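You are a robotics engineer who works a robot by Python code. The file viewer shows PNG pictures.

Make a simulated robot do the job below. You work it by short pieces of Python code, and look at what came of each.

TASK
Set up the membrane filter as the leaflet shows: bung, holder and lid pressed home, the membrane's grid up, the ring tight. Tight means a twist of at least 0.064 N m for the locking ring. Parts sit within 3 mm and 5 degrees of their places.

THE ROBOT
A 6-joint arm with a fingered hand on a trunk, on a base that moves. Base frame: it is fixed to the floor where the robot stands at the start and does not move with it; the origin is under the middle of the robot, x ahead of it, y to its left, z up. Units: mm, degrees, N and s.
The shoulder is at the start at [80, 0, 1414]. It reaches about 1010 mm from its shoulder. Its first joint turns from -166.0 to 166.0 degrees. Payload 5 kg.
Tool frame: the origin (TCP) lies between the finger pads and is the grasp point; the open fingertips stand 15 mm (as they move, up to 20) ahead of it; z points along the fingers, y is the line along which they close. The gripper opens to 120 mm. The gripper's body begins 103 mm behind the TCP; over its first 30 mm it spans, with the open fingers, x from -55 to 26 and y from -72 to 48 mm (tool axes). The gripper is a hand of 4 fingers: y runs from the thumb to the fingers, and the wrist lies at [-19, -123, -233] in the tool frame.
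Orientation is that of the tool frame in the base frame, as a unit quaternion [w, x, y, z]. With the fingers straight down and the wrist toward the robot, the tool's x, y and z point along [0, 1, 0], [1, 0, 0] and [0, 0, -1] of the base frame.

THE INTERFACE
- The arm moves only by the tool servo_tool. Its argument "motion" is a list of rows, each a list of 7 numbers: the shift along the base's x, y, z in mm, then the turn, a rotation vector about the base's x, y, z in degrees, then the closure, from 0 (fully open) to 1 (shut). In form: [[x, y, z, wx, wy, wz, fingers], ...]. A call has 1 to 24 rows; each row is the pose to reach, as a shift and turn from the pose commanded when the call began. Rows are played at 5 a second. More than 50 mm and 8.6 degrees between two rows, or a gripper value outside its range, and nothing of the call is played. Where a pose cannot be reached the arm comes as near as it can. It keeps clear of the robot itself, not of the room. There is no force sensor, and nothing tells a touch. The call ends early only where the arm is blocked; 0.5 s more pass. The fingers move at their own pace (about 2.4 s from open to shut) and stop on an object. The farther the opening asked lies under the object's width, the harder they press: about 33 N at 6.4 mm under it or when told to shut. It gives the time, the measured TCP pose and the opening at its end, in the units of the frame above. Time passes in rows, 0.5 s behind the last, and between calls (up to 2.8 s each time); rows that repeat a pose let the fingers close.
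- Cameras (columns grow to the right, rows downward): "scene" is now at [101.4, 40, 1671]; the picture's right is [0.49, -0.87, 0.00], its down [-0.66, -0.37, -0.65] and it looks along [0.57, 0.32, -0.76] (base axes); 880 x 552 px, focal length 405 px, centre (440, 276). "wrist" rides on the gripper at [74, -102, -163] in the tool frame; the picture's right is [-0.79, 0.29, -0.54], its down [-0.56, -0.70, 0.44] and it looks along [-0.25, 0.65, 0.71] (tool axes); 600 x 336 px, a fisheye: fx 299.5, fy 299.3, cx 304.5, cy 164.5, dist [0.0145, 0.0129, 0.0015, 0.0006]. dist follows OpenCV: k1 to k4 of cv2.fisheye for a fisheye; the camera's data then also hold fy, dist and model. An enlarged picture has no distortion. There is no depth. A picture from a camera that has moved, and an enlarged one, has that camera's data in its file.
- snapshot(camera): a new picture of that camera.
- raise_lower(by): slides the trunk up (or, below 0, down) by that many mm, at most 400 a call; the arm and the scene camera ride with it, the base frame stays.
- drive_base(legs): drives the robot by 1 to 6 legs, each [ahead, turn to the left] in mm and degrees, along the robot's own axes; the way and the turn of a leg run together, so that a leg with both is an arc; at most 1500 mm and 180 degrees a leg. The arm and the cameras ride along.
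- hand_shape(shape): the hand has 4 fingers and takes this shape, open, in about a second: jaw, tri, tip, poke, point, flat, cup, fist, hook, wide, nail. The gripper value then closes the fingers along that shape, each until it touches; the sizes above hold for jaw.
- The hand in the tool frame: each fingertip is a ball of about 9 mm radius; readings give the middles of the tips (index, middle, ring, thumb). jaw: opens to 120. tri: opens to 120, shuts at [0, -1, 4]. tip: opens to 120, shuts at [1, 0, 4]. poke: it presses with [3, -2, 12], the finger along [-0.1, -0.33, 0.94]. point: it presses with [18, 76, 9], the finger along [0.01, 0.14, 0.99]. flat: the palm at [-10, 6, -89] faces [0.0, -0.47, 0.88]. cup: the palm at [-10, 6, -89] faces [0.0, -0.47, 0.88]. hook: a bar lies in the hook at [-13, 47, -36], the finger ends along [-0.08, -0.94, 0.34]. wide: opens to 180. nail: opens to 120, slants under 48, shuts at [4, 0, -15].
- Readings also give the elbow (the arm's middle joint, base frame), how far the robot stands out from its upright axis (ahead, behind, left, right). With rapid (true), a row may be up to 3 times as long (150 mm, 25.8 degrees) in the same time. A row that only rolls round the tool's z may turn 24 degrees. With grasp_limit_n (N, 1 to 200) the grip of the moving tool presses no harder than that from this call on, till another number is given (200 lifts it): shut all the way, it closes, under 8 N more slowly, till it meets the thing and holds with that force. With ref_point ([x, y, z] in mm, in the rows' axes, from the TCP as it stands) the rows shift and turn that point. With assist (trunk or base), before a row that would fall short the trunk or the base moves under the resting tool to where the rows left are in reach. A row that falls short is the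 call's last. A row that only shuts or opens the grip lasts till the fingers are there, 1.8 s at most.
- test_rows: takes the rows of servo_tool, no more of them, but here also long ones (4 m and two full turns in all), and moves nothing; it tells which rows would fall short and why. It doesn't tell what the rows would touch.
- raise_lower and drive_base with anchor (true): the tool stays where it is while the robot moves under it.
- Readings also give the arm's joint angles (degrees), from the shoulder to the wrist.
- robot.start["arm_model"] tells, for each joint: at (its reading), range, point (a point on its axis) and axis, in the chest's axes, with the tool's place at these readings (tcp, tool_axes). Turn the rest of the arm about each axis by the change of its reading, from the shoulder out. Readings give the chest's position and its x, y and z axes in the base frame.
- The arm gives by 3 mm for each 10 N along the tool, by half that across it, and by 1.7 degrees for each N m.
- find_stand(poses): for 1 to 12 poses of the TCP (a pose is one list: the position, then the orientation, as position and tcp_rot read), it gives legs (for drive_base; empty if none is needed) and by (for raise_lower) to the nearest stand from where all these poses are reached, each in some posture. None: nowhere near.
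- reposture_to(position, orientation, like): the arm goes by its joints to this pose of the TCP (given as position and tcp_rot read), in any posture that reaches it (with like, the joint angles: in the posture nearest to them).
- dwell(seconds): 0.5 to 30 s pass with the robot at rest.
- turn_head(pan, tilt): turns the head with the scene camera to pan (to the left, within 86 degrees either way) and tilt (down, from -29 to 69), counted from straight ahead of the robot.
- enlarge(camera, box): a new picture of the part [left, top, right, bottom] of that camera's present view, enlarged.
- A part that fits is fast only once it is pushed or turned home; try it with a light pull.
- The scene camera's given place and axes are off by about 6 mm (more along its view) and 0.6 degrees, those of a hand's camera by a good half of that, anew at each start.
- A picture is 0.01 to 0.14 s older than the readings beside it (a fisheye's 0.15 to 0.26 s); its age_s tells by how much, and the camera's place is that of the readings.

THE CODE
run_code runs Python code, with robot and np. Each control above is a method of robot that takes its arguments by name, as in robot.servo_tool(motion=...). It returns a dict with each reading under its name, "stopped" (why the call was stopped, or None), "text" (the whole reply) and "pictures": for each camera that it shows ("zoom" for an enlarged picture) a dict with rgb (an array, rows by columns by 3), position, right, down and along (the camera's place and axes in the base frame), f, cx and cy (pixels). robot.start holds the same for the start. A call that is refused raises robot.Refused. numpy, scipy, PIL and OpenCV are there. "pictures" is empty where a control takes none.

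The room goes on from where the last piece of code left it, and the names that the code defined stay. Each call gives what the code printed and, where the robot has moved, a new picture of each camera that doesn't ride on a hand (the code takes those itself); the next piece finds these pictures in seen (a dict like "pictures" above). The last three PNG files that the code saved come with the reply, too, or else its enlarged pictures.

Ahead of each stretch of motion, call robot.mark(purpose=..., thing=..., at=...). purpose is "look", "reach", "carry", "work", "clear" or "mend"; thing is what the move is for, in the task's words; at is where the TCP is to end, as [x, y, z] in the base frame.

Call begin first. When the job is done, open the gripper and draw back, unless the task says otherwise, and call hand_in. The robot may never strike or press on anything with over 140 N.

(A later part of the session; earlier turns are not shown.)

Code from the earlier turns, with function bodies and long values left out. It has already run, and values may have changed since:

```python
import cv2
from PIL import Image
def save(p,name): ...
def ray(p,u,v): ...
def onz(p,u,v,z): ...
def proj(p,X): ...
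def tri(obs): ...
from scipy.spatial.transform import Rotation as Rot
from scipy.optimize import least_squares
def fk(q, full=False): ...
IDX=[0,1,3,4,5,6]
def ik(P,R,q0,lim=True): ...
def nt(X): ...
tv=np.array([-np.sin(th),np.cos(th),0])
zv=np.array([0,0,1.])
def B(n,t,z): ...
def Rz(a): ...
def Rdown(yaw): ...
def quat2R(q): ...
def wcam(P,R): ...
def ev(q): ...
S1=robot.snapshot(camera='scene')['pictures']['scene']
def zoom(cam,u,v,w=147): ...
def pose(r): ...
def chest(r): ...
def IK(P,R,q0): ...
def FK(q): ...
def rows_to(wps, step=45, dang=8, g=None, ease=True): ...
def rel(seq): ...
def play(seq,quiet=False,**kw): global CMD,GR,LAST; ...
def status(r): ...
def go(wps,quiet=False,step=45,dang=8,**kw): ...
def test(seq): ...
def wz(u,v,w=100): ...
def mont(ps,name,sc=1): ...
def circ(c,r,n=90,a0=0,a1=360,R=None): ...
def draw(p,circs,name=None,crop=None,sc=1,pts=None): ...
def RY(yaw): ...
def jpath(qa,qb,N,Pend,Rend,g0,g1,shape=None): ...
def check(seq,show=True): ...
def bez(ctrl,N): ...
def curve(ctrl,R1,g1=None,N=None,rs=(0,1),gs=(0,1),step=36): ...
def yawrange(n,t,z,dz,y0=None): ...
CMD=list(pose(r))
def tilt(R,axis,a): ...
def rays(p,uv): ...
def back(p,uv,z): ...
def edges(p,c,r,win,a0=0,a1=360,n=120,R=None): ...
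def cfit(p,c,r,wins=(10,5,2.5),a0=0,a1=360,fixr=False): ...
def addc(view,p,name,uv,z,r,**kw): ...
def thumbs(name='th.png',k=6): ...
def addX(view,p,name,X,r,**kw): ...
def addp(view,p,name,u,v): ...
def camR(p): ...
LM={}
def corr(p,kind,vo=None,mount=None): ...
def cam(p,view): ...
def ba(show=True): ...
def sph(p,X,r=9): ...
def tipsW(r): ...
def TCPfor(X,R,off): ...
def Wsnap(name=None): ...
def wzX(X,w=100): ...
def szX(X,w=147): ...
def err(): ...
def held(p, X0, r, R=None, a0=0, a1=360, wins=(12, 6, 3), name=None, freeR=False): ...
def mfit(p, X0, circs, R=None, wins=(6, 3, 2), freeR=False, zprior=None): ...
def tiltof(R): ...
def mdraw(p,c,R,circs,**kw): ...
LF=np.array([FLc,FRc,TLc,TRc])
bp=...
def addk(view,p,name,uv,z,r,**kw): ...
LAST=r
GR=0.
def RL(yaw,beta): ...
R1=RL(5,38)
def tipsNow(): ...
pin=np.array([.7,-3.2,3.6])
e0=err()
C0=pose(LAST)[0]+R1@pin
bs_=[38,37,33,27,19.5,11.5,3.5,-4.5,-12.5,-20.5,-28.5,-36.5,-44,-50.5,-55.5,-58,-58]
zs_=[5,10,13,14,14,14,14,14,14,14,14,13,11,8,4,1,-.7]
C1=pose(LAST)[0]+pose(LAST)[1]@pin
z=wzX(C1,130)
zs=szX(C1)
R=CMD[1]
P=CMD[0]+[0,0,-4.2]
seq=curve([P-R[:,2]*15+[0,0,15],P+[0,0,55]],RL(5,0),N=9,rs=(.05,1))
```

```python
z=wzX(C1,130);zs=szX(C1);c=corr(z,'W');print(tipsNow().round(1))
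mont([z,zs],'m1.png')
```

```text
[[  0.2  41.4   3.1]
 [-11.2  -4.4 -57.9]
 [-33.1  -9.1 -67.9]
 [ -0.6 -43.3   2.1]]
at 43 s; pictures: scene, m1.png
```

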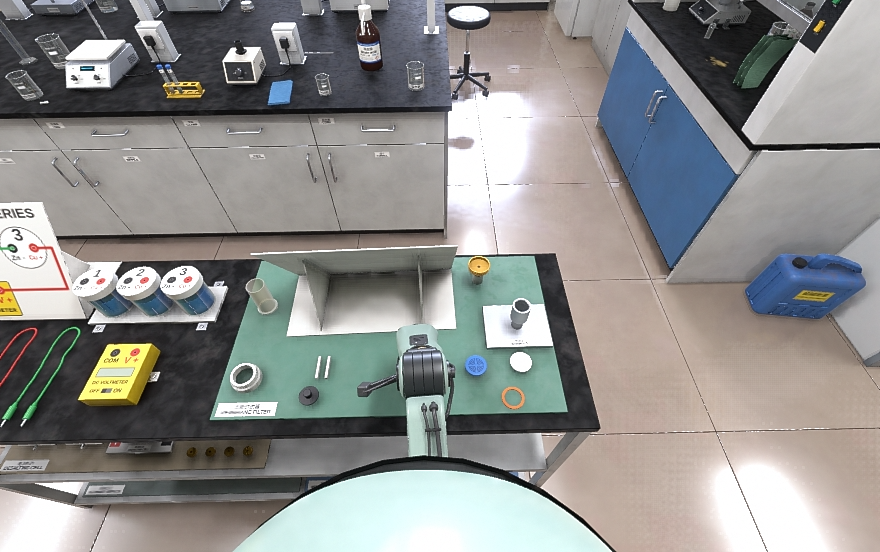

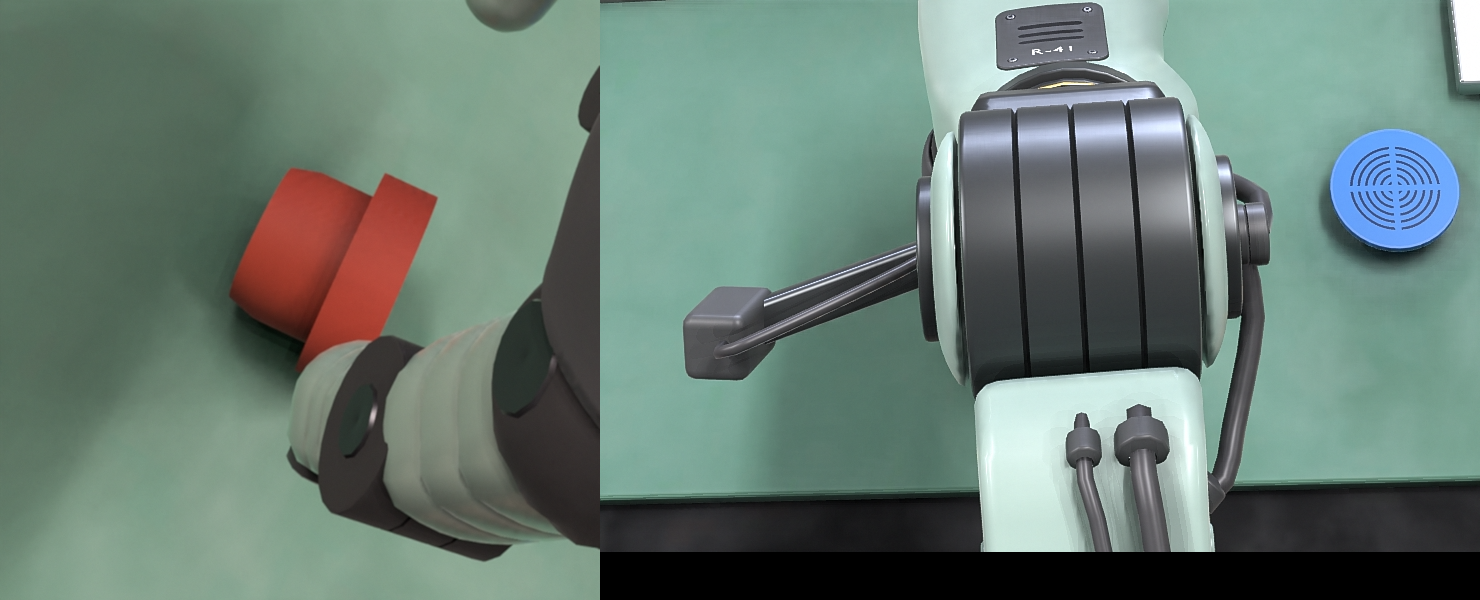

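```python
from scipy.spatial import ConvexHull
def axesR(a):
    a=np.array(a,float)/np.linalg.norm(a);x=np.cross([0,1,0] if abs(a[1])<.9 else [1,0,0],a);x/=np.linalg.norm(x);return np.stack([x,np.cross(a,x),a],1)
def sildist(p,c,a,solids,pts):
    R=axesR(a);best=np.full(len(pts),1e9)
    for sol in solids:
        uv=np.vstack([proj(p,circ(c+R[:,2]*s,r,60,R=R)) for s,r in sol]);eq=ConvexHull(uv).equations
        best=np.minimum(best,(pts@eq[:,:2].T+eq[:,2]).max(1))
    return best
def sildraw(p,c,a,solids,im=None):
    R=axesR(a);return draw(p,[circ(c+R[:,2]*s,r,40,R=R) for sol in solids for s,r in sol])
BUNG=[[(0,21),(-12,21)],[(-12,15.7),(-25,15.7),(-30,14)]]
def redpts(p,other=None):
    im=p['rgb'].astype(float);red=(im[...,0]>1.35*im[...,1])&(im[...,0]>35)
    red=cv2.morphologyEx(red.astype(np.uint8),cv2.MORPH_OPEN,np.ones((3,3)));cs=max(cv2.findContours(red,cv2.RETR_EXTERNAL,cv2.CHAIN_APPROX_NONE)[0],key=len)[:,0]+.5
    return cs
c=corr(z,'W');pts=redpts(z);pts=pts[~((pts[:,0]>296)&(pts[:,1]>330))][::3]
def mk(x):
    a=np.array([np.cos(x[3])*np.cos(x[4]),np.sin(x[3])*np.cos(x[4]),np.sin(x[4])]);return x[:3],a
def f(x):
    cc,a=mk(x);low=cc[2]-12*a[2]-21*np.cos(x[4])
    return np.r_[sildist(c,cc,a,BUNG,pts)+.5,(low-857.8)*10]
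s=least_squares(f,[*(C1-tv*22+[0,0,2]),np.radians(17.4+5-90),.35],loss='soft_l1',x_scale=[1,1,1,.03,.03]);cc,a=mk(s.x)
print(cc,np.degrees(s.x[3:]),np.abs(s.fun).mean());Image.fromarray(sildraw(c,cc,a,BUNG)).save('m1.png')
```

```text
[680.03932706 248.58019706 881.75529167] [-72.10060211  22.88325594] 0.4365630862202721
at 43 s; pictures: m1.png
```

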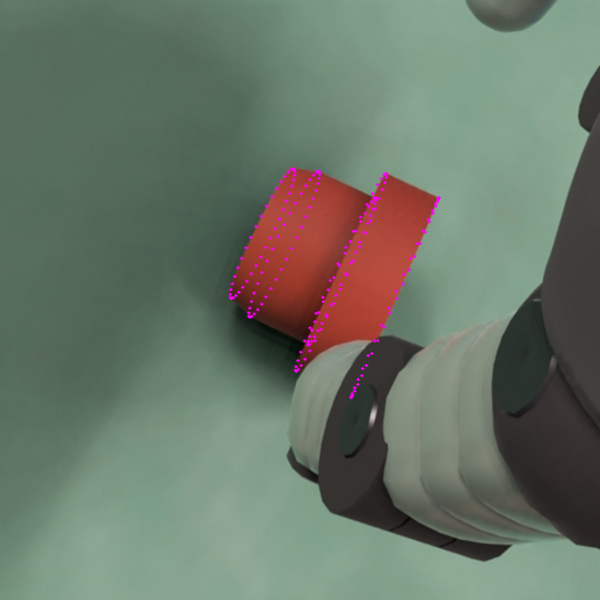

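```python
R2=RL(0.5,35);C2=cc-6.5*a
G2=TCPfor(C2,R2,[.6,-2.5,2.5]);print(G2)
P=G2-np.array([0,.4,2.0])
seq=curve([P-R2[:,2]*45,P],R2,N=8,rs=(0,.65))
r=play(seq)
```

```text
[681.16957942 253.21494717 880.93147019]
t 45.1 pos [679.9 253.3 880.3] err [-1.3  0.5  1.4] rot err [-0.03  0.05 -0.23] w 65.2 tips [[0.1, 41.9, 5.1], [-10.6, -3.9, -56.1], [-33.0, -9.1, -66.0], [-0.1, -42.9, 2.5]] q [21.5, -8.4, 0.0, 100.8, 44.1, -69.1, -17.6] chest [213.3, 74.9, 1491.9]
at 45 s; pictures: scene
```

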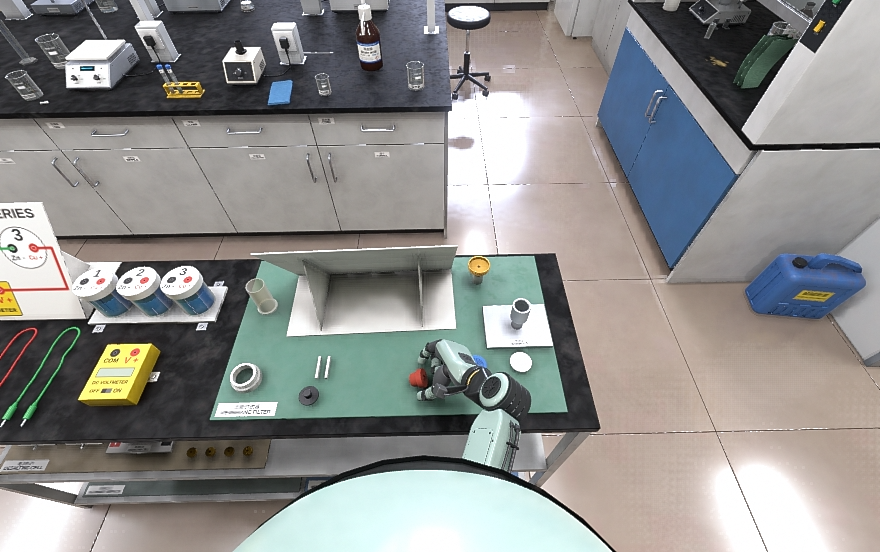

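```python
z=wzX(C2,130);zs=szX(C2);c=corr(z,'W');cs=corr(zs,'S');P_,R_=pose(LAST);print(R_.T@(C2-P_))
mont([sildraw(c,cc,a,BUNG),sildraw(cs,cc,a,BUNG)],'m1.png')
```

```text
[ 0.57157868 -1.32266683  1.71047001]
at 45 s; pictures: m1.png
```

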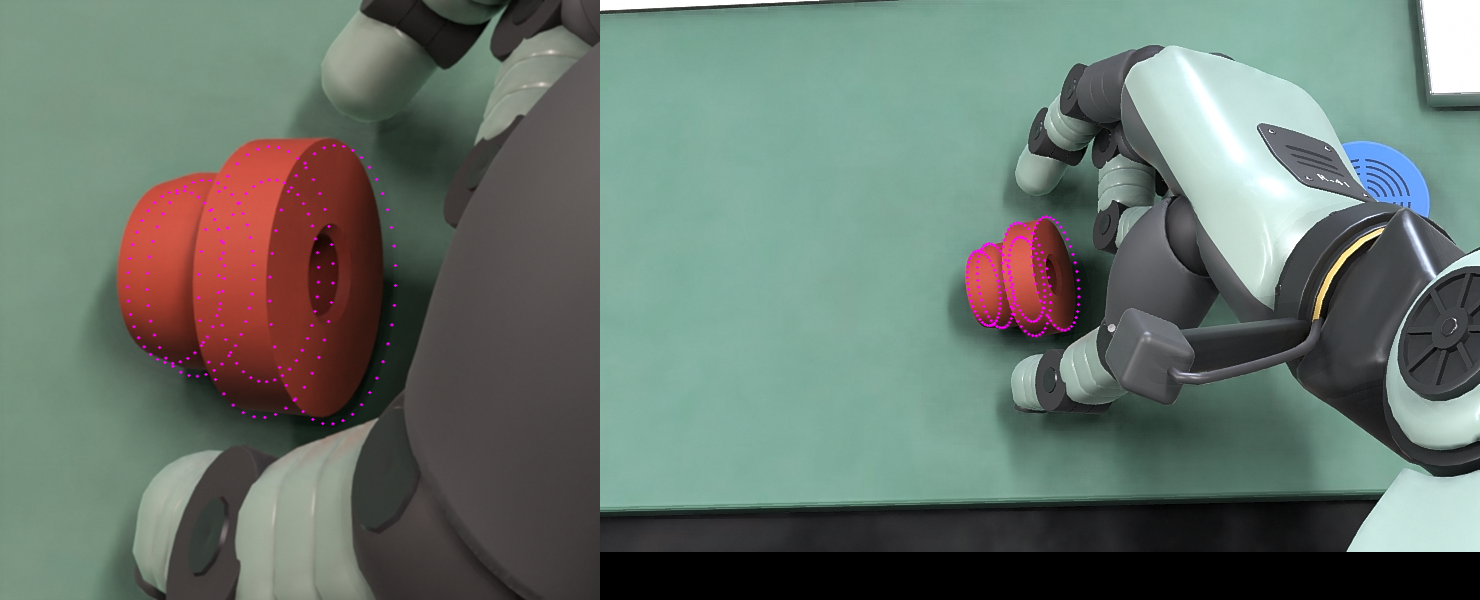

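```python
pts=redpts(z)[::3]
s=least_squares(f,s.x,loss='soft_l1',x_scale=[1,1,1,.03,.03]);cc,a=mk(s.x);print(cc,np.degrees(s.x[3:]),np.abs(s.fun).mean())
C2=cc-6.5*a;o=R_.T@(C2-P_);print(o)
P=CMD[0]+R_@(o-[.6,-1.5,2.3])
r=play([(P,R2,GR),(P,R2,1.0),(P,R2,1.0),(P+[0,0,5],R2,1.0),(P+[0,0,14],R2,1.0)],grasp_limit_n=8)
```

```text
[680.18389038 250.42635897 882.05966361] [-71.18570085  21.08160252] 0.624859266945154
[ 2.32206193 -0.72212829  2.33195283]
t 47.6 pos [680.7 253.3 894.5] err [-0.8 -1.1  0.6] rot err [-0.1  -0.04 -0.25] w 35.3 tips [[0.7, 25.0, 4.6], [-11.0, -3.3, -65.9], [-33.4, -6.8, -73.4], [-0.2, -29.5, 2.7]] q [21.3, -8.4, 0.0, 103.3, 43.4, -70.6, -15.6] chest [213.3, 74.9, 1491.9]
at 48 s; pictures: scene
```

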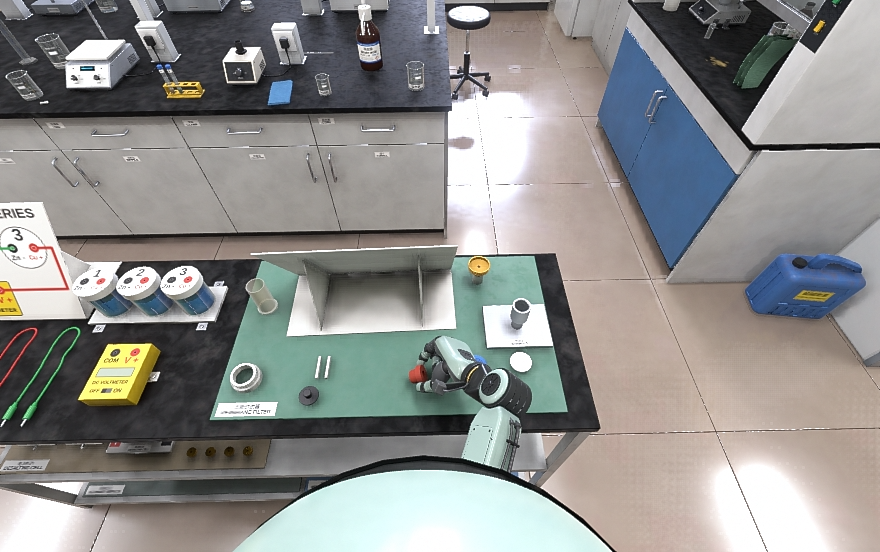

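```python
z=wzX(C2+[0,0,14],130);zs=szX(C2);c=corr(z,'W');cs=corr(zs,'S');P_,R_=pose(LAST);print(tipsNow().round(1))
cb=[(0,21.0,0,360),(0,7.5,0,360)]
h=mfit(c,cc+[0,0,14],cb,R=axesR(a),freeR=True,wins=(10,6,3,2));print(h[0],h[1][:,2],h[2],a)
mont([sildraw(c,h[0],h[1][:,2],BUNG),sildraw(cs,h[0],h[1][:,2],BUNG)],'m1.png')
```

```text
[[  1.5  24.7   3.4]
 [-10.7  -4.3 -67.4]
 [-32.3  -7.2 -75.2]
 [  1.1 -30.3   1.9]]
[681.59155767 249.79618682 896.05023392] [ 0.34384372 -0.86259929  0.37107137] (100, 137) [ 0.30091659 -0.88321408  0.35969722]
at 48 s; pictures: scene, m1.png
```

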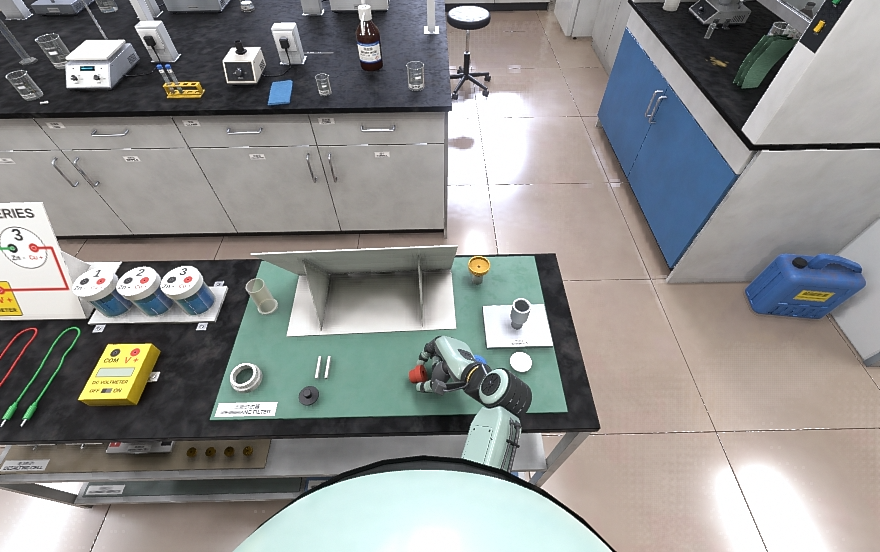

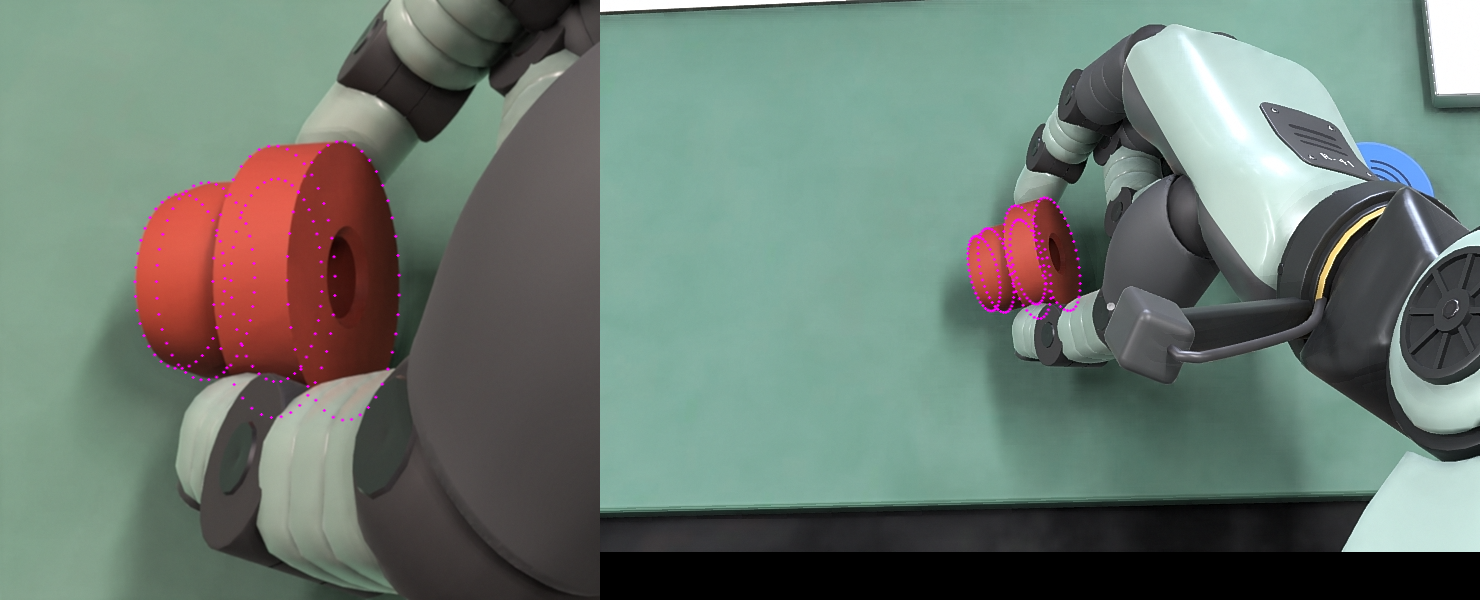

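```python
def align(a_tool,yaw):
    # orientation with a_tool pointing up and the closing line heading yaw
    a_=a_tool/np.linalg.norm(a_tool);y=np.array([0,1.,0])-a_*a_[1];y/=np.linalg.norm(y)
    Y=Rz(17.4+yaw)[:,0];return np.stack([np.cross(Y,zv),Y,zv],1)@np.stack([np.cross(y,a_),y,a_],1).T
ot=R_.T@(h[0]-P_);at=R_.T@h[1][:,2];print(ot,at)
M=LM['mantop'][:3].copy();R3=align(at,-12);T=TCPfor(M+[0,0,30+10],R3,ot)-[0,0,1]
seq=curve([CMD[0]+[0,0,70],T+B(-70,60,45),T+[0,0,18],T],R3,rs=(.05,.9),N=14)
check(seq)
robot.mark(purpose='carry',thing='bung',at=T.round().tolist())
r=play(seq)
```

```text
[-2.07322579 -0.21277495 -3.33635561] [-0.54739037  0.06611339 -0.83426183]
[727.  36. 908.] [ 22.  -8. 105.  43. -73. -15.] e 0.0 board 149 elb [ 289.   14. 1084.] step 14 0.0
[731.  28. 924.] [ 20.  -8. 110.  38. -74. -11.] e 0.0 board 137 elb [ 289.   13. 1083.] step 18 4.2
[736.  15. 939.] [ 19.  -7. 114.  32. -76.  -8.] e 0.0 board 124 elb [ 294.   11. 1083.] step 21 5.4
[744.  -2. 954.] [ 17.  -6. 117.  25. -78.  -6.] e 0.0 board 109 elb [ 303.    8. 1083.] step 24 6.1
[753. -22. 968.] [ 16.  -4. 119.  18. -81.  -5.] e 0.0 board 93 elb [ 315.    4. 1083.] step 26 6.7
[764. -45. 980.] [ 14.  -2. 120.  10. -82.  -5.] e 0.0 board 78 elb [ 330.    1. 1084.] step 28 7.1
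[776. -68. 991.] [ 12.   0. 120.   2. -83.  -5.] e 0.0 board 63 elb [ 346.   -2. 1085.] step 29 7.3
[789. -92. 999.] [ 10.   3. 119.  -5. -83.  -6.] e 0.0 board 50 elb [ 362.   -3. 1087.] step 29 7.3
[ 803. -116. 1005.] [  9.   5. 117. -13. -82.  -7.] e 0.0 board 43 elb [ 376.   -4. 1089.] step 28 7.1
[ 817. -138. 1008.] [  7.   6. 113. -19. -80.  -8.] e 0.0 board 45 elb [ 389.   -4. 1092.] step 26 6.7
[ 830. -158. 1009.] [  6.   8. 110. -26. -77.  -8.] e 0.0 board 43 elb [ 400.   -4. 1094.] step 24 6.1
[ 843. -174. 1007.] [  6.   9. 105. -32. -74.  -7.] e 0.0 board 34 elb [ 410.   -4. 1097.] step 21 5.4
[ 854. -187. 1003.] [  7.  11. 103. -31. -72.  -7.] e 0.0 board 37 elb [ 420.   -8. 1100.] step 18 0.1
[ 861. -194.  993.] [  8.  12. 100. -31. -70.  -7.] e 0.0 board 32 elb [ 424.  -10. 1101.] step 14 0.0
t 50.9 pos [881.6  72.9 992.8] err [ 1.6  0.8 -0.1] rot err [ 0.25 -0.04  0.16] w 35.3 tips [[0.7, 25.0, 4.6], [-11.3, -2.8, -69.3], [-33.6, -4.6, -78.1], [-0.2, -29.5, 2.7]] q [8.0, 11.8, 0.0, 99.8, -30.3, -70.0, -7.3] chest [213.4, 75.1, 1491.9]
at 51 s; pictures: scene
```

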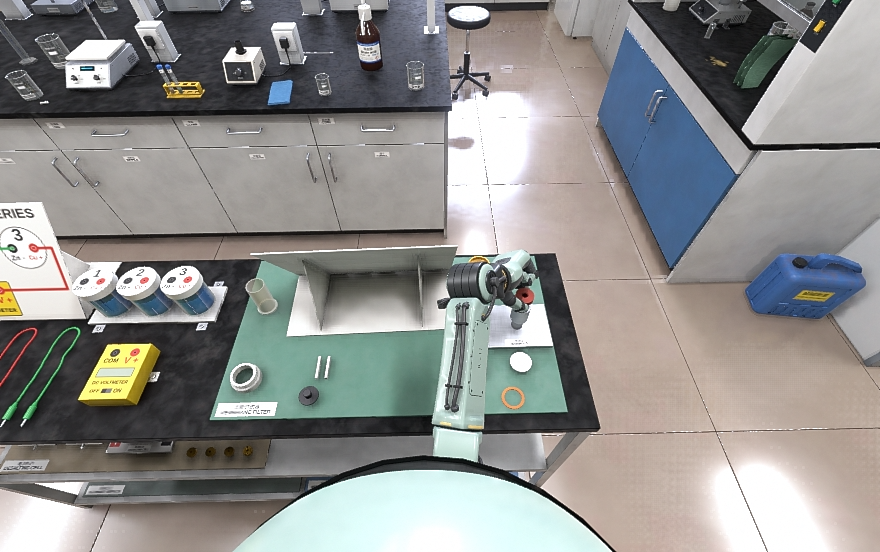

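```python
P_,R_=pose(LAST);bt=P_+R_@ot;ba_=R_@at
z=wzX(M+[0,0,20],140);zs=szX(M+[0,0,20]);c=corr(z,'W');cs=corr(zs,'S');print(tipsNow().round(1))
h=mfit(c,bt,cb,R=axesR(ba_),freeR=True,wins=(10,6,3,2));print(h[0],tiltof(h[1]),h[2],bt,M)
def both(cc,a,sol,extra,name='m1.png'):
    R=axesR(a);L=[circ(cc+R[:,2]*s,r,40,R=R) for so in sol for s,r in so]+extra
    uv=proj(cs,cc);mont([draw(c,L),draw(cs,L,crop=(max(0,uv[0]-150),max(0,uv[1]-120),uv[0]+150,uv[1]+180),sc=2)],name)
both(h[0],h[1][:,2],[[(0,21),(-30,14)]],[(M,21)])
```

```text
[[ -0.1  24.7   4.3]
 [-11.9  -3.  -70.5]
 [-33.9  -5.  -79. ]
 [ -1.4 -30.5   2. ]]
[880.24723018  72.65544408 996.67584782] [ 0.07 -0.52] (123, 149) [881.11797199  72.93369996 996.70401338] [879.50183053  72.17320629 957.79122308]
at 51 s; pictures: scene, m1.png
```

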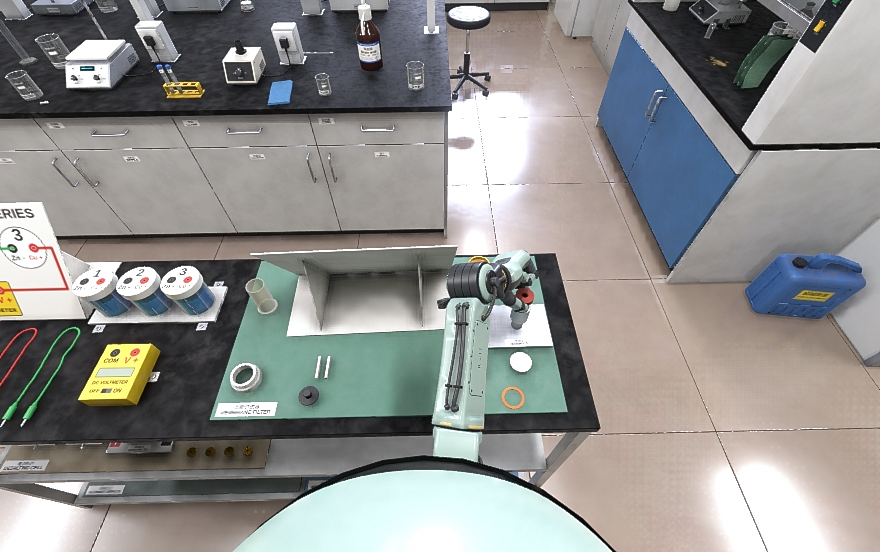

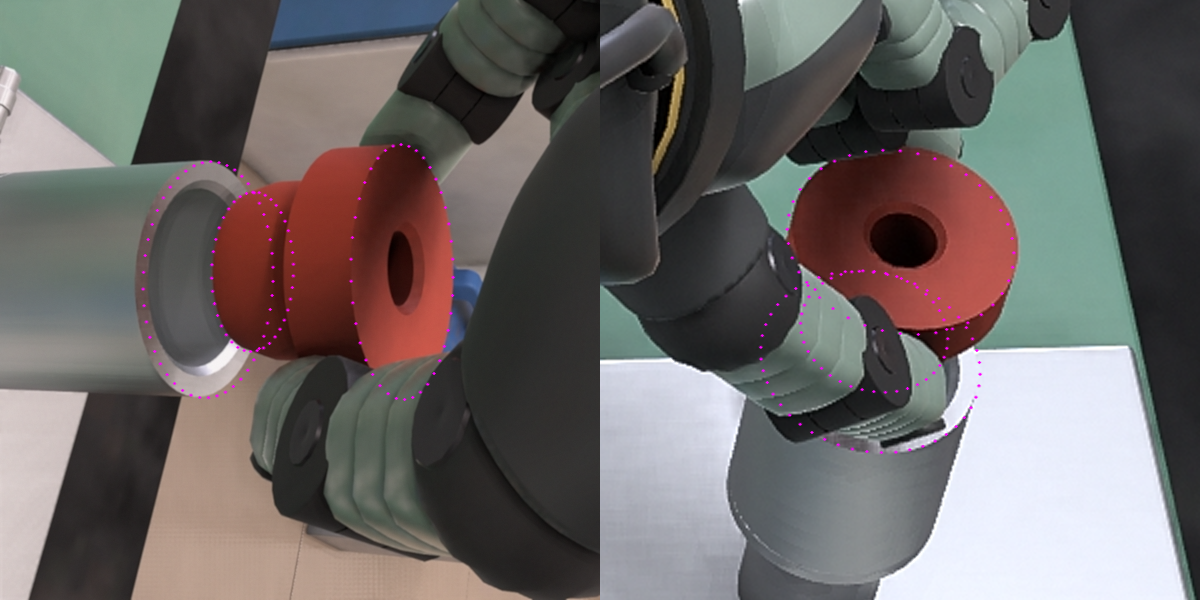

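```python
d=np.r_[(M-h[0])[:2],0];P=CMD[0]+d;R=CMD[1]
robot.mark(purpose='work',thing='bung',at=(P+[0,0,-28]).round().tolist())
r=play([(P+[0,0,-k],R,1.) for k in (4,9,14,18,22,25,27.5,28.5)])
```

```text
t 52.6 pos [878.6  71.5 965.7] err [-0.6 -0.1  1.3] rot err [ 0.25 -0.15  0.36] w 35.0 tips [[0.0, 25.1, 5.8], [-11.3, -2.8, -69.3], [-33.6, -4.6, -78.1], [-0.2, -29.5, 2.7]] q [8.0, 10.5, 0.0, 96.9, -31.1, -66.2, -5.0] chest [213.3, 75.0, 1491.9]
at 53 s; pictures: scene
```

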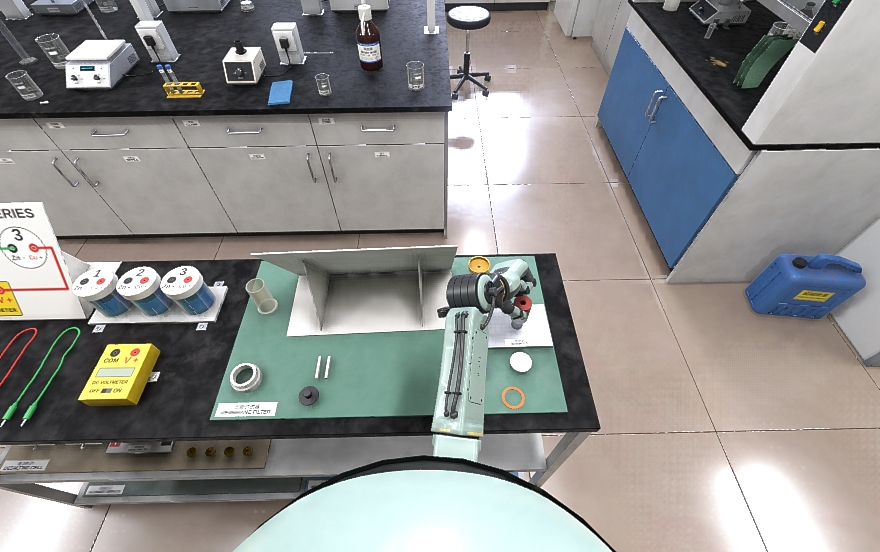

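```python
P_,R_=pose(LAST);bt=P_+R_@ot;ba_=R_@at
z=wzX(M+[0,0,5],110);zs=szX(M+[0,0,10]);c=corr(z,'W');cs=corr(zs,'S');print(tipsNow().round(1))
h=mfit(c,bt,cb,R=axesR(ba_),freeR=True,wins=(25,10,6,3,2));print(h[0],tiltof(h[1]),h[2],bt,M)
both(h[0],h[1][:,2],[[(0,21),(-12,21)]],[(M,21)])
```

```text
[[ -0.8  24.4   4.1]
 [-12.1  -3.3 -69.8]
 [-33.8  -5.2 -79.7]
 [ -0.8 -29.7   2.2]]
[877.24190184  73.28199613 971.19824197] [-0.1  -0.45] (105, 145) [878.11039966  71.53209793 969.60308447] [879.50183053  72.17320629 957.79122308]
at 53 s; pictures: scene, m1.png
```

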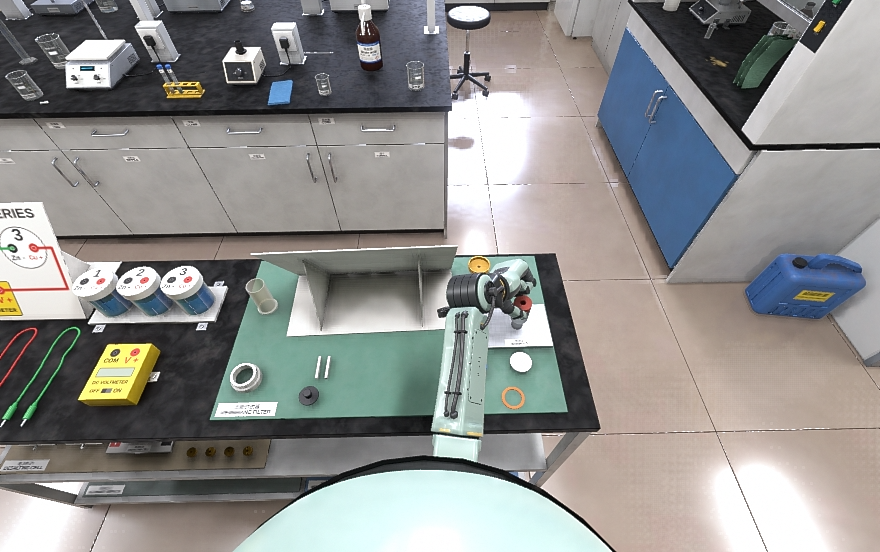

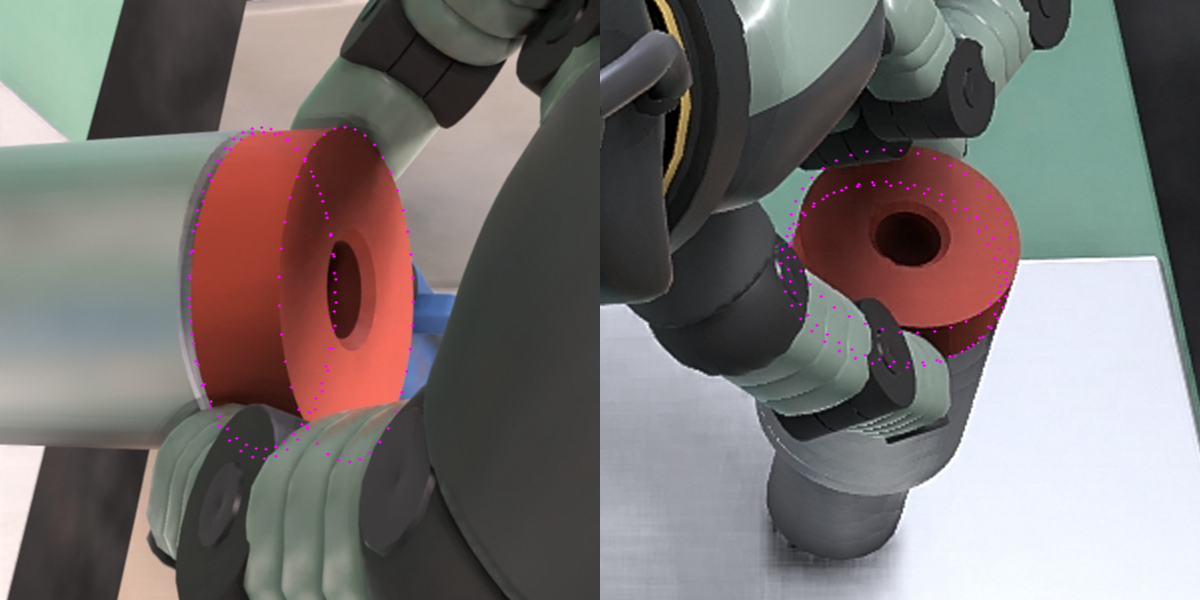

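```python
P=CMD[0].copy()
r=play([(P+[0,0,-k],R,1.) for k in (1.5,3.5,5.5,7,7)],grasp_limit_n=16)
```

```text
t 53.6 pos [879.   71.7 963.7] err [-0.2  0.1  6.3] rot err [ 0.26 -0.35  0.25] w 35.6 tips [[0.8, 23.8, 4.9], [-11.3, -2.8, -69.3], [-32.7, -6.5, -76.9], [-1.2, -29.4, 3.4]] q [8.0, 10.5, 0.0, 96.2, -31.4, -65.4, -4.5] chest [210.1, 76.1, 1492.4]
at 54 s; pictures: scene
```

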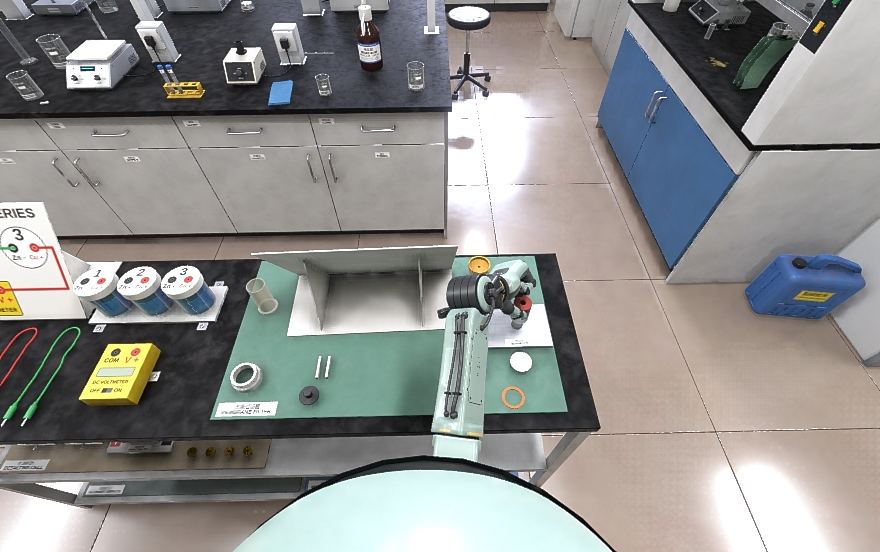

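```python
z=wzX(M+[0,0,5],110);zs=szX(M+[0,0,10]);c=corr(z,'W');cs=corr(zs,'S');print(tipsNow().round(1))
h=mfit(c,M+[0,0,12],cb,freeR=True,wins=(15,10,6,3,2));print(h[0],tiltof(h[1]),h[2],M)
both(h[0],h[1][:,2],[[(0,21)]],[])
```

```text
[[  0.   23.5   3.5]
 [-12.1  -3.3 -69.8]
 [-34.   -6.4 -78.4]
 [ -2.2 -28.7   2. ]]
[878.23286612  72.0068706  969.60802562] [ 0.14 -0.11] (109, 137) [879.50183053  72.17320629 957.79122308]
at 54 s; pictures: scene, m1.png
```

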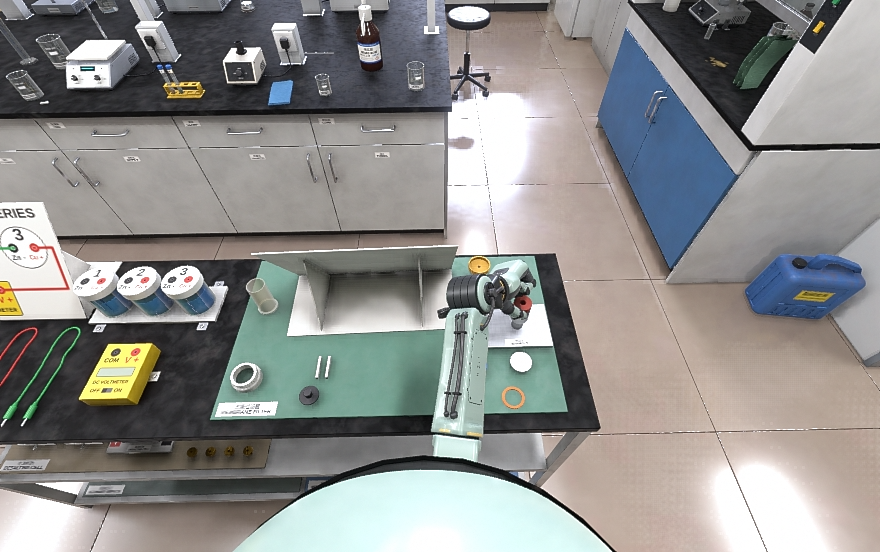

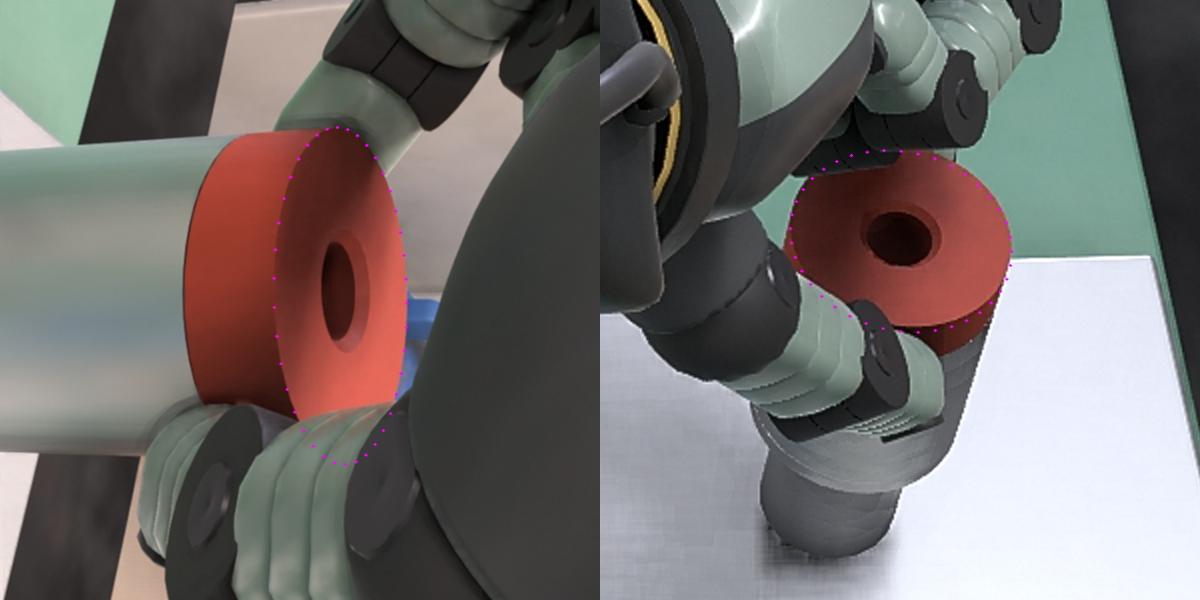

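```python
P=CMD[0].copy()
r=play([(P+[0,0,k],R,1.) for k in (3,5.5,7,8.5,9.5)],grasp_limit_n=3)
```

```text
t 55.1 pos [878.6  71.2 966.6] err [-0.6 -0.4 -0.3] rot err [-0.33 -0.09 -0.19] w 33.1 tips [[-0.4, 25.9, 5.0], [-10.4, -4.6, -65.0], [-32.5, -6.9, -74.2], [1.7, -28.7, 4.5]] q [7.8, 10.6, 0.0, 96.8, -31.9, -66.5, -4.6] chest [213.6, 75.2, 1492.1]
at 55 s; pictures: scene
```

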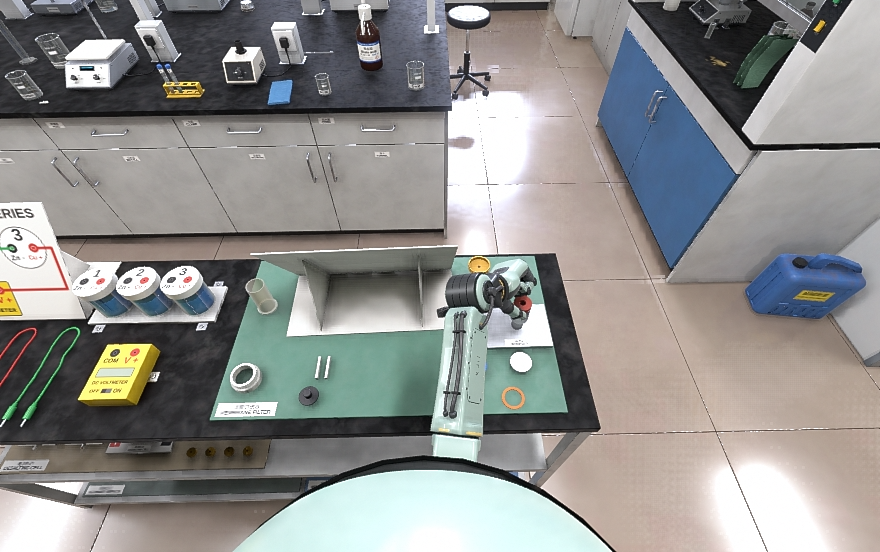

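```python
z=wzX(M+[0,0,5],110);zs=szX(M+[0,0,10]);c=corr(z,'W');cs=corr(zs,'S');print(tipsNow().round(1))
h=mfit(c,M+[0,0,12],cb,freeR=True,wins=(15,10,6,3,2));print(h[0],tiltof(h[1]),h[2],M)
both(h[0],h[1][:,2],[[(0,21)]],[])
```

```text
[[ -1.1  25.5   3.8]
 [-11.8  -4.7 -65.9]
 [-34.3  -7.7 -75.3]
 [ -0.5 -28.7   2.7]]
[876.99733086  73.2164756  971.81755048] [ 0.01 -0.04] (103, 139) [879.50183053  72.17320629 957.79122308]
at 55 s; pictures: scene, m1.png
```

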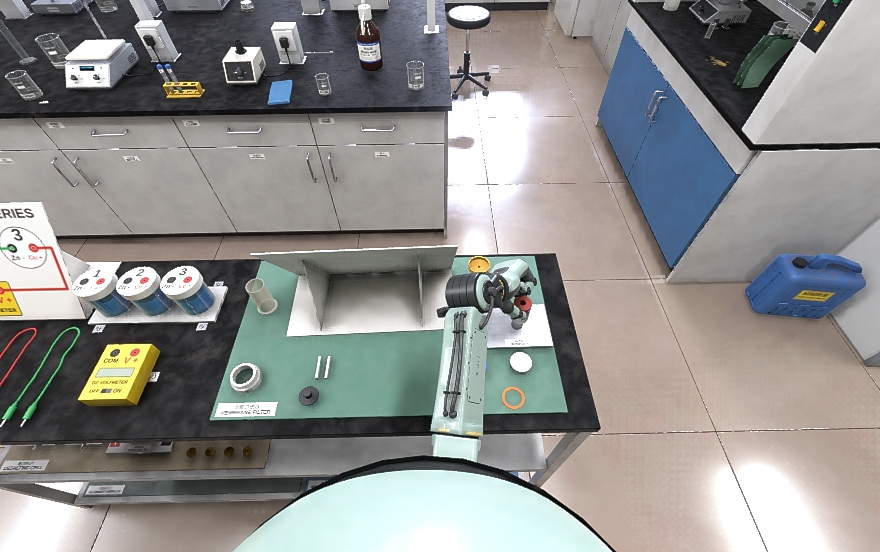

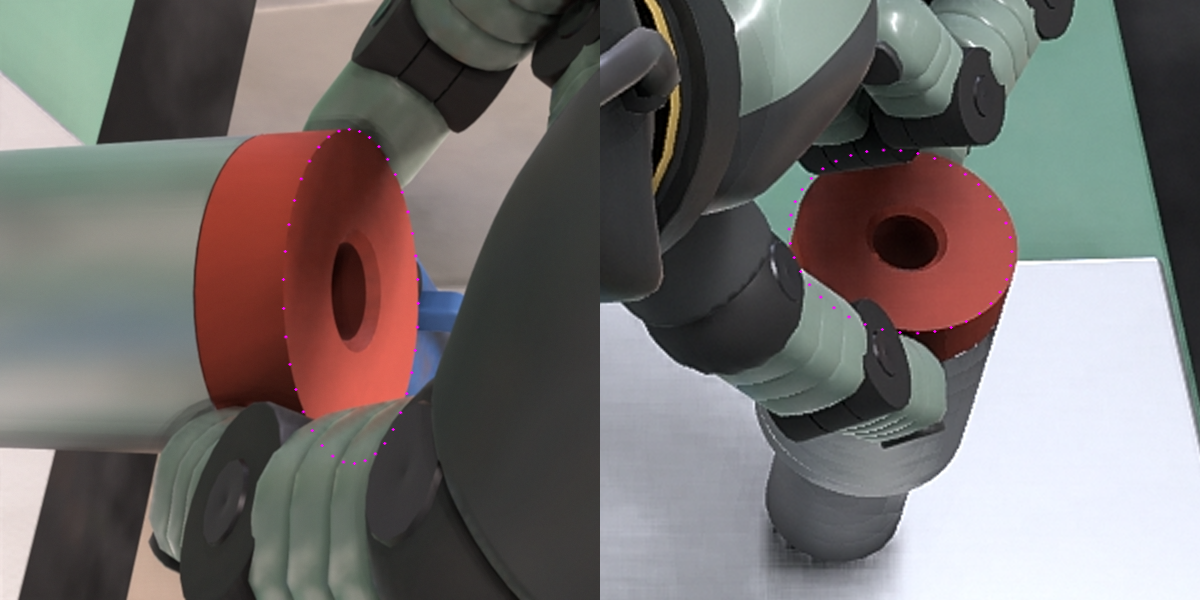

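```python
P=CMD[0].copy()
r=play([(P+[0,0,k],R,1.) for k in (1.5,3,3)])
z=wzX(M+[0,0,5],110);zs=szX(M+[0,0,10]);mont([z,zs],'m1.png')
```

```text
t 56.1 pos [878.9  70.2 970. ] err [-0.3 -1.4  0.1] rot err [-0.33 -0.09 -0.19] w 34.2 tips [[-0.4, 25.9, 5.0], [-11.0, -4.3, -64.2], [-33.0, -7.0, -71.5], [1.4, -29.5, 4.1]] q [7.8, 10.7, 0.0, 97.2, -31.8, -66.9, -4.9] chest [213.7, 75.0, 1492.2]
at 56 s; pictures: scene, m1.png
```

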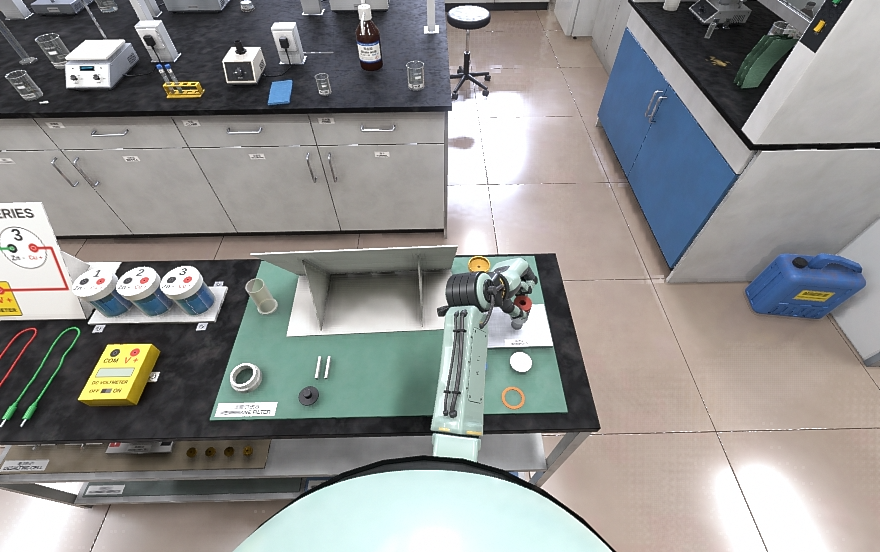

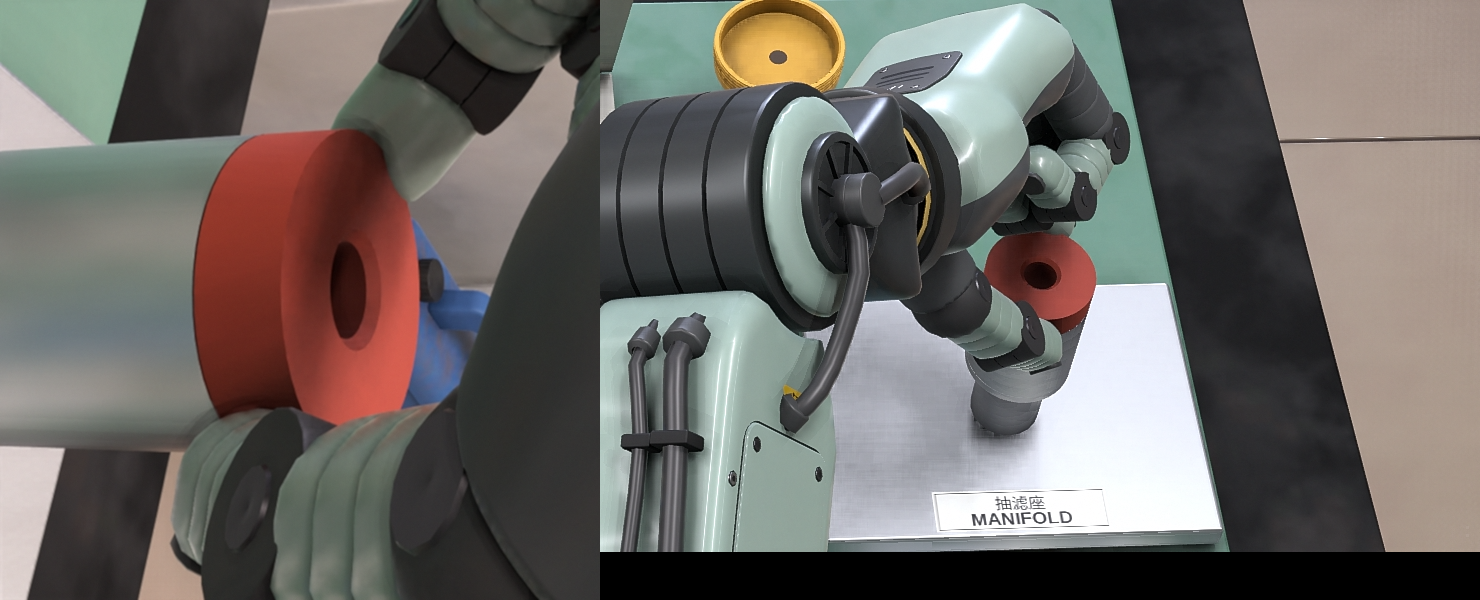

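```python
HS=np.array([[76,-106,-170,26],[55,-102,-178,14],[35,-98,-185,14],[-19,-123,-233,62],[-19,-90,-190,48],[-17,-62,-155,44],[-17,-25,-120,44],[-15,20,-90,42],[5,55,-55,20],[-35,50,-55,20],[3,60,-25,14],[0,-50,-75,26],[0,-52,-35,15],[0,-42,3,11],[0,42,4,10],[-12,10,-40,14],[-35,10,-45,14]],float)
ribs=[]
for (u0,v0),(u1,v1) in [((314,310),(295,237)),((421,308),(417,232))]:
    cS=corr(S1,'S');A=onz(cS,u0,v0,861);o,d=ray(cS,u1,v1);lnn=np.cross(LF[1]-LF[0],LF[2]-LF[0]);Bp=o+d*((LF[0]-o)@lnn)/(d@lnn)
    ribs+= [A+(Bp-A)*s for s in np.linspace(0,1,15)];print(nt(A),nt(Bp))
OBST=np.vstack([bp,ribs])
def clear(P,R,q=None,obst=None):
    obst=OBST if obst is None else obst
    X=P+HS[:,:3]@R.T;rad=HS[:,3]
    if q is not None:
        p=FK(q)[2];X=np.vstack([X]+[p[3]+(p[5]-p[3])*s for s in np.linspace(0,.85,7)]);rad=np.r_[rad,[55]*7]
    d=np.linalg.norm(X[:,None]-obst[None],axis=2).min(1)-rad;i=d.argmin();return d[i],i
def check(seq,show=True,obst=None):
    q=LAST['joint angles'];prev=CMD;worst=1e9;ok=True
    for P,R,g in seq:
        q,e=IK(P,R,q);cl,i=clear(P,R,q,obst);worst=min(worst,cl);st=np.linalg.norm(P-prev[0]);an=np.degrees(Rot.from_matrix(R@prev[1].T).magnitude())
        ok&=(e<1 and st<50 and an<8.6)
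        if show: print(nt(P),q.round()[IDX],'e',round(e,1),'clear',round(cl),i,'step',round(st),round(an,1),round(g,2))
        prev=(P,R)
    print('ok',ok,'worst clearance',round(worst));return ok,worst
H=LM['holdfl'][:3].copy();RH=RY(36)
GH=TCPfor(H+[0,0,2.5],RH,[.4,-1.5,3.7])
seq=[(CMD[0],CMD[1],.36)]
g0=GR;GR=.36
seq+=curve([CMD[0]+[0,0,50],B(900,-200,1020),B(1000,-140,1010),GH+[0,0,45]],RH,rs=(.05,.8),N=14);GR=g0
check(seq)
for yaw in (25,30,36,42):
    q,e=IK(GH,RY(yaw),[10,40,0,30,-30,-60,-30]);print(yaw,q.round(),e,clear(GH,RY(yaw),q))
```

```text
[872. 293. 861.] [ 939.  299. 1040.]
[872.  41. 861.] [ 951.   42. 1036.]
[ 860. -195.  970.] [  8.  11.  97. -31. -67.  -5.] e 0.0 clear 72 5 step 0 0.0 0.36
[ 861. -195.  979.] [  8.  11.  98. -31. -68.  -6.] e 0.0 clear 71 5 step 10 0.0 0.36
[ 864. -195.  991.] [ 10.  12. 100. -25. -70. -12.] e 0.0 clear 73 6 step 12 4.0 0.36
[ 873. -193. 1002.] [ 12.  14. 101. -18. -72. -18.] e 0.0 clear 74 6 step 14 5.2 0.36
[ 887. -190. 1008.] [ 14.  16. 100. -11. -74. -24.] e 0.0 clear 74 6 step 16 5.9 0.36
[ 904. -184. 1011.] [ 16.  19.  97.  -4. -75. -29.] e 0.0 clear 74 6 step 18 6.4 0.36
[ 921. -177. 1011.] [ 17.  22.  93.   4. -77. -34.] e 0.0 clear 75 6 step 19 6.8 0.36
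[ 938. -169. 1009.] [ 18.  26.  88.  11. -78. -39.] e 0.0 clear 79 6 step 19 7.0 0.36
[ 954. -159. 1006.] [ 19.  30.  81.  17. -79. -44.] e 0.0 clear 79 7 step 19 7.0 0.36
[ 970. -150. 1002.] [ 20.  34.  73.  23. -79. -49.] e 0.0 clear 78 8 step 19 6.8 0.36
[ 983. -140.  997.] [ 21.  39.  64.  28. -79. -55.] e 0.0 clear 75 14 step 18 6.4 0.36
[ 995. -131.  990.] [ 20.  42.  56.  31. -78. -58.] e 0.0 clear 68 14 step 16 3.3 0.36
[1004. -122.  984.] [ 19.  43.  53.  31. -75. -58.] e 0.0 clear 64 14 step 14 0.0 0.36
[1010. -115.  977.] [ 18.  44.  51.  31. -73. -58.] e 0.0 clear 53 0 step 12 0.0 0.36
[1013. -109.  970.] [ 18.  44.  49.  31. -72. -59.] e 0.0 clear 45 0 step 10 0.0 0.36
ok True worst clearance 45
25 [ 17.  40.   0.  48.  27. -62. -49.] 5.988054847640543e-13 (np.float64(23.956797665640202), np.int64(0))
30 [ 17.  43.   0.  44.  30. -63. -56.] 3.6884498017430974e-13 (np.float64(34.39890995793813), np.int64(0))
36 [ 18.  46.   0.  38.  33. -64. -64.] 2.4145426635257167e-13 (np.float64(40.65430554243394), np.int64(14))
42 [ 18.  50.   0.  29.  36. -64. -73.] 5.120874571009491e-12 (np.float64(36.66301184085128), np.int64(14))
at 56 s; pictures: none, as the robot has not moved
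```

```python
robot.mark(purpose='reach',thing='holder',at=GH.round().tolist())
r=play(seq)
```

```text
t 60.8 pos [1000.3  198.2  971. ] err [ 1.3 -0.9  1.3] rot err [-0.14 -0.07 -0.12] w 75.2 tips [[-0.3, 47.3, 4.2], [-11.1, -4.7, -56.8], [-33.3, -7.9, -65.2], [0.6, -48.3, 3.7]] q [17.9, 44.1, 0.0, 48.8, 30.7, -71.7, -58.5] chest [212.5, 75.7, 1492.6]
at 61 s; pictures: scene
```

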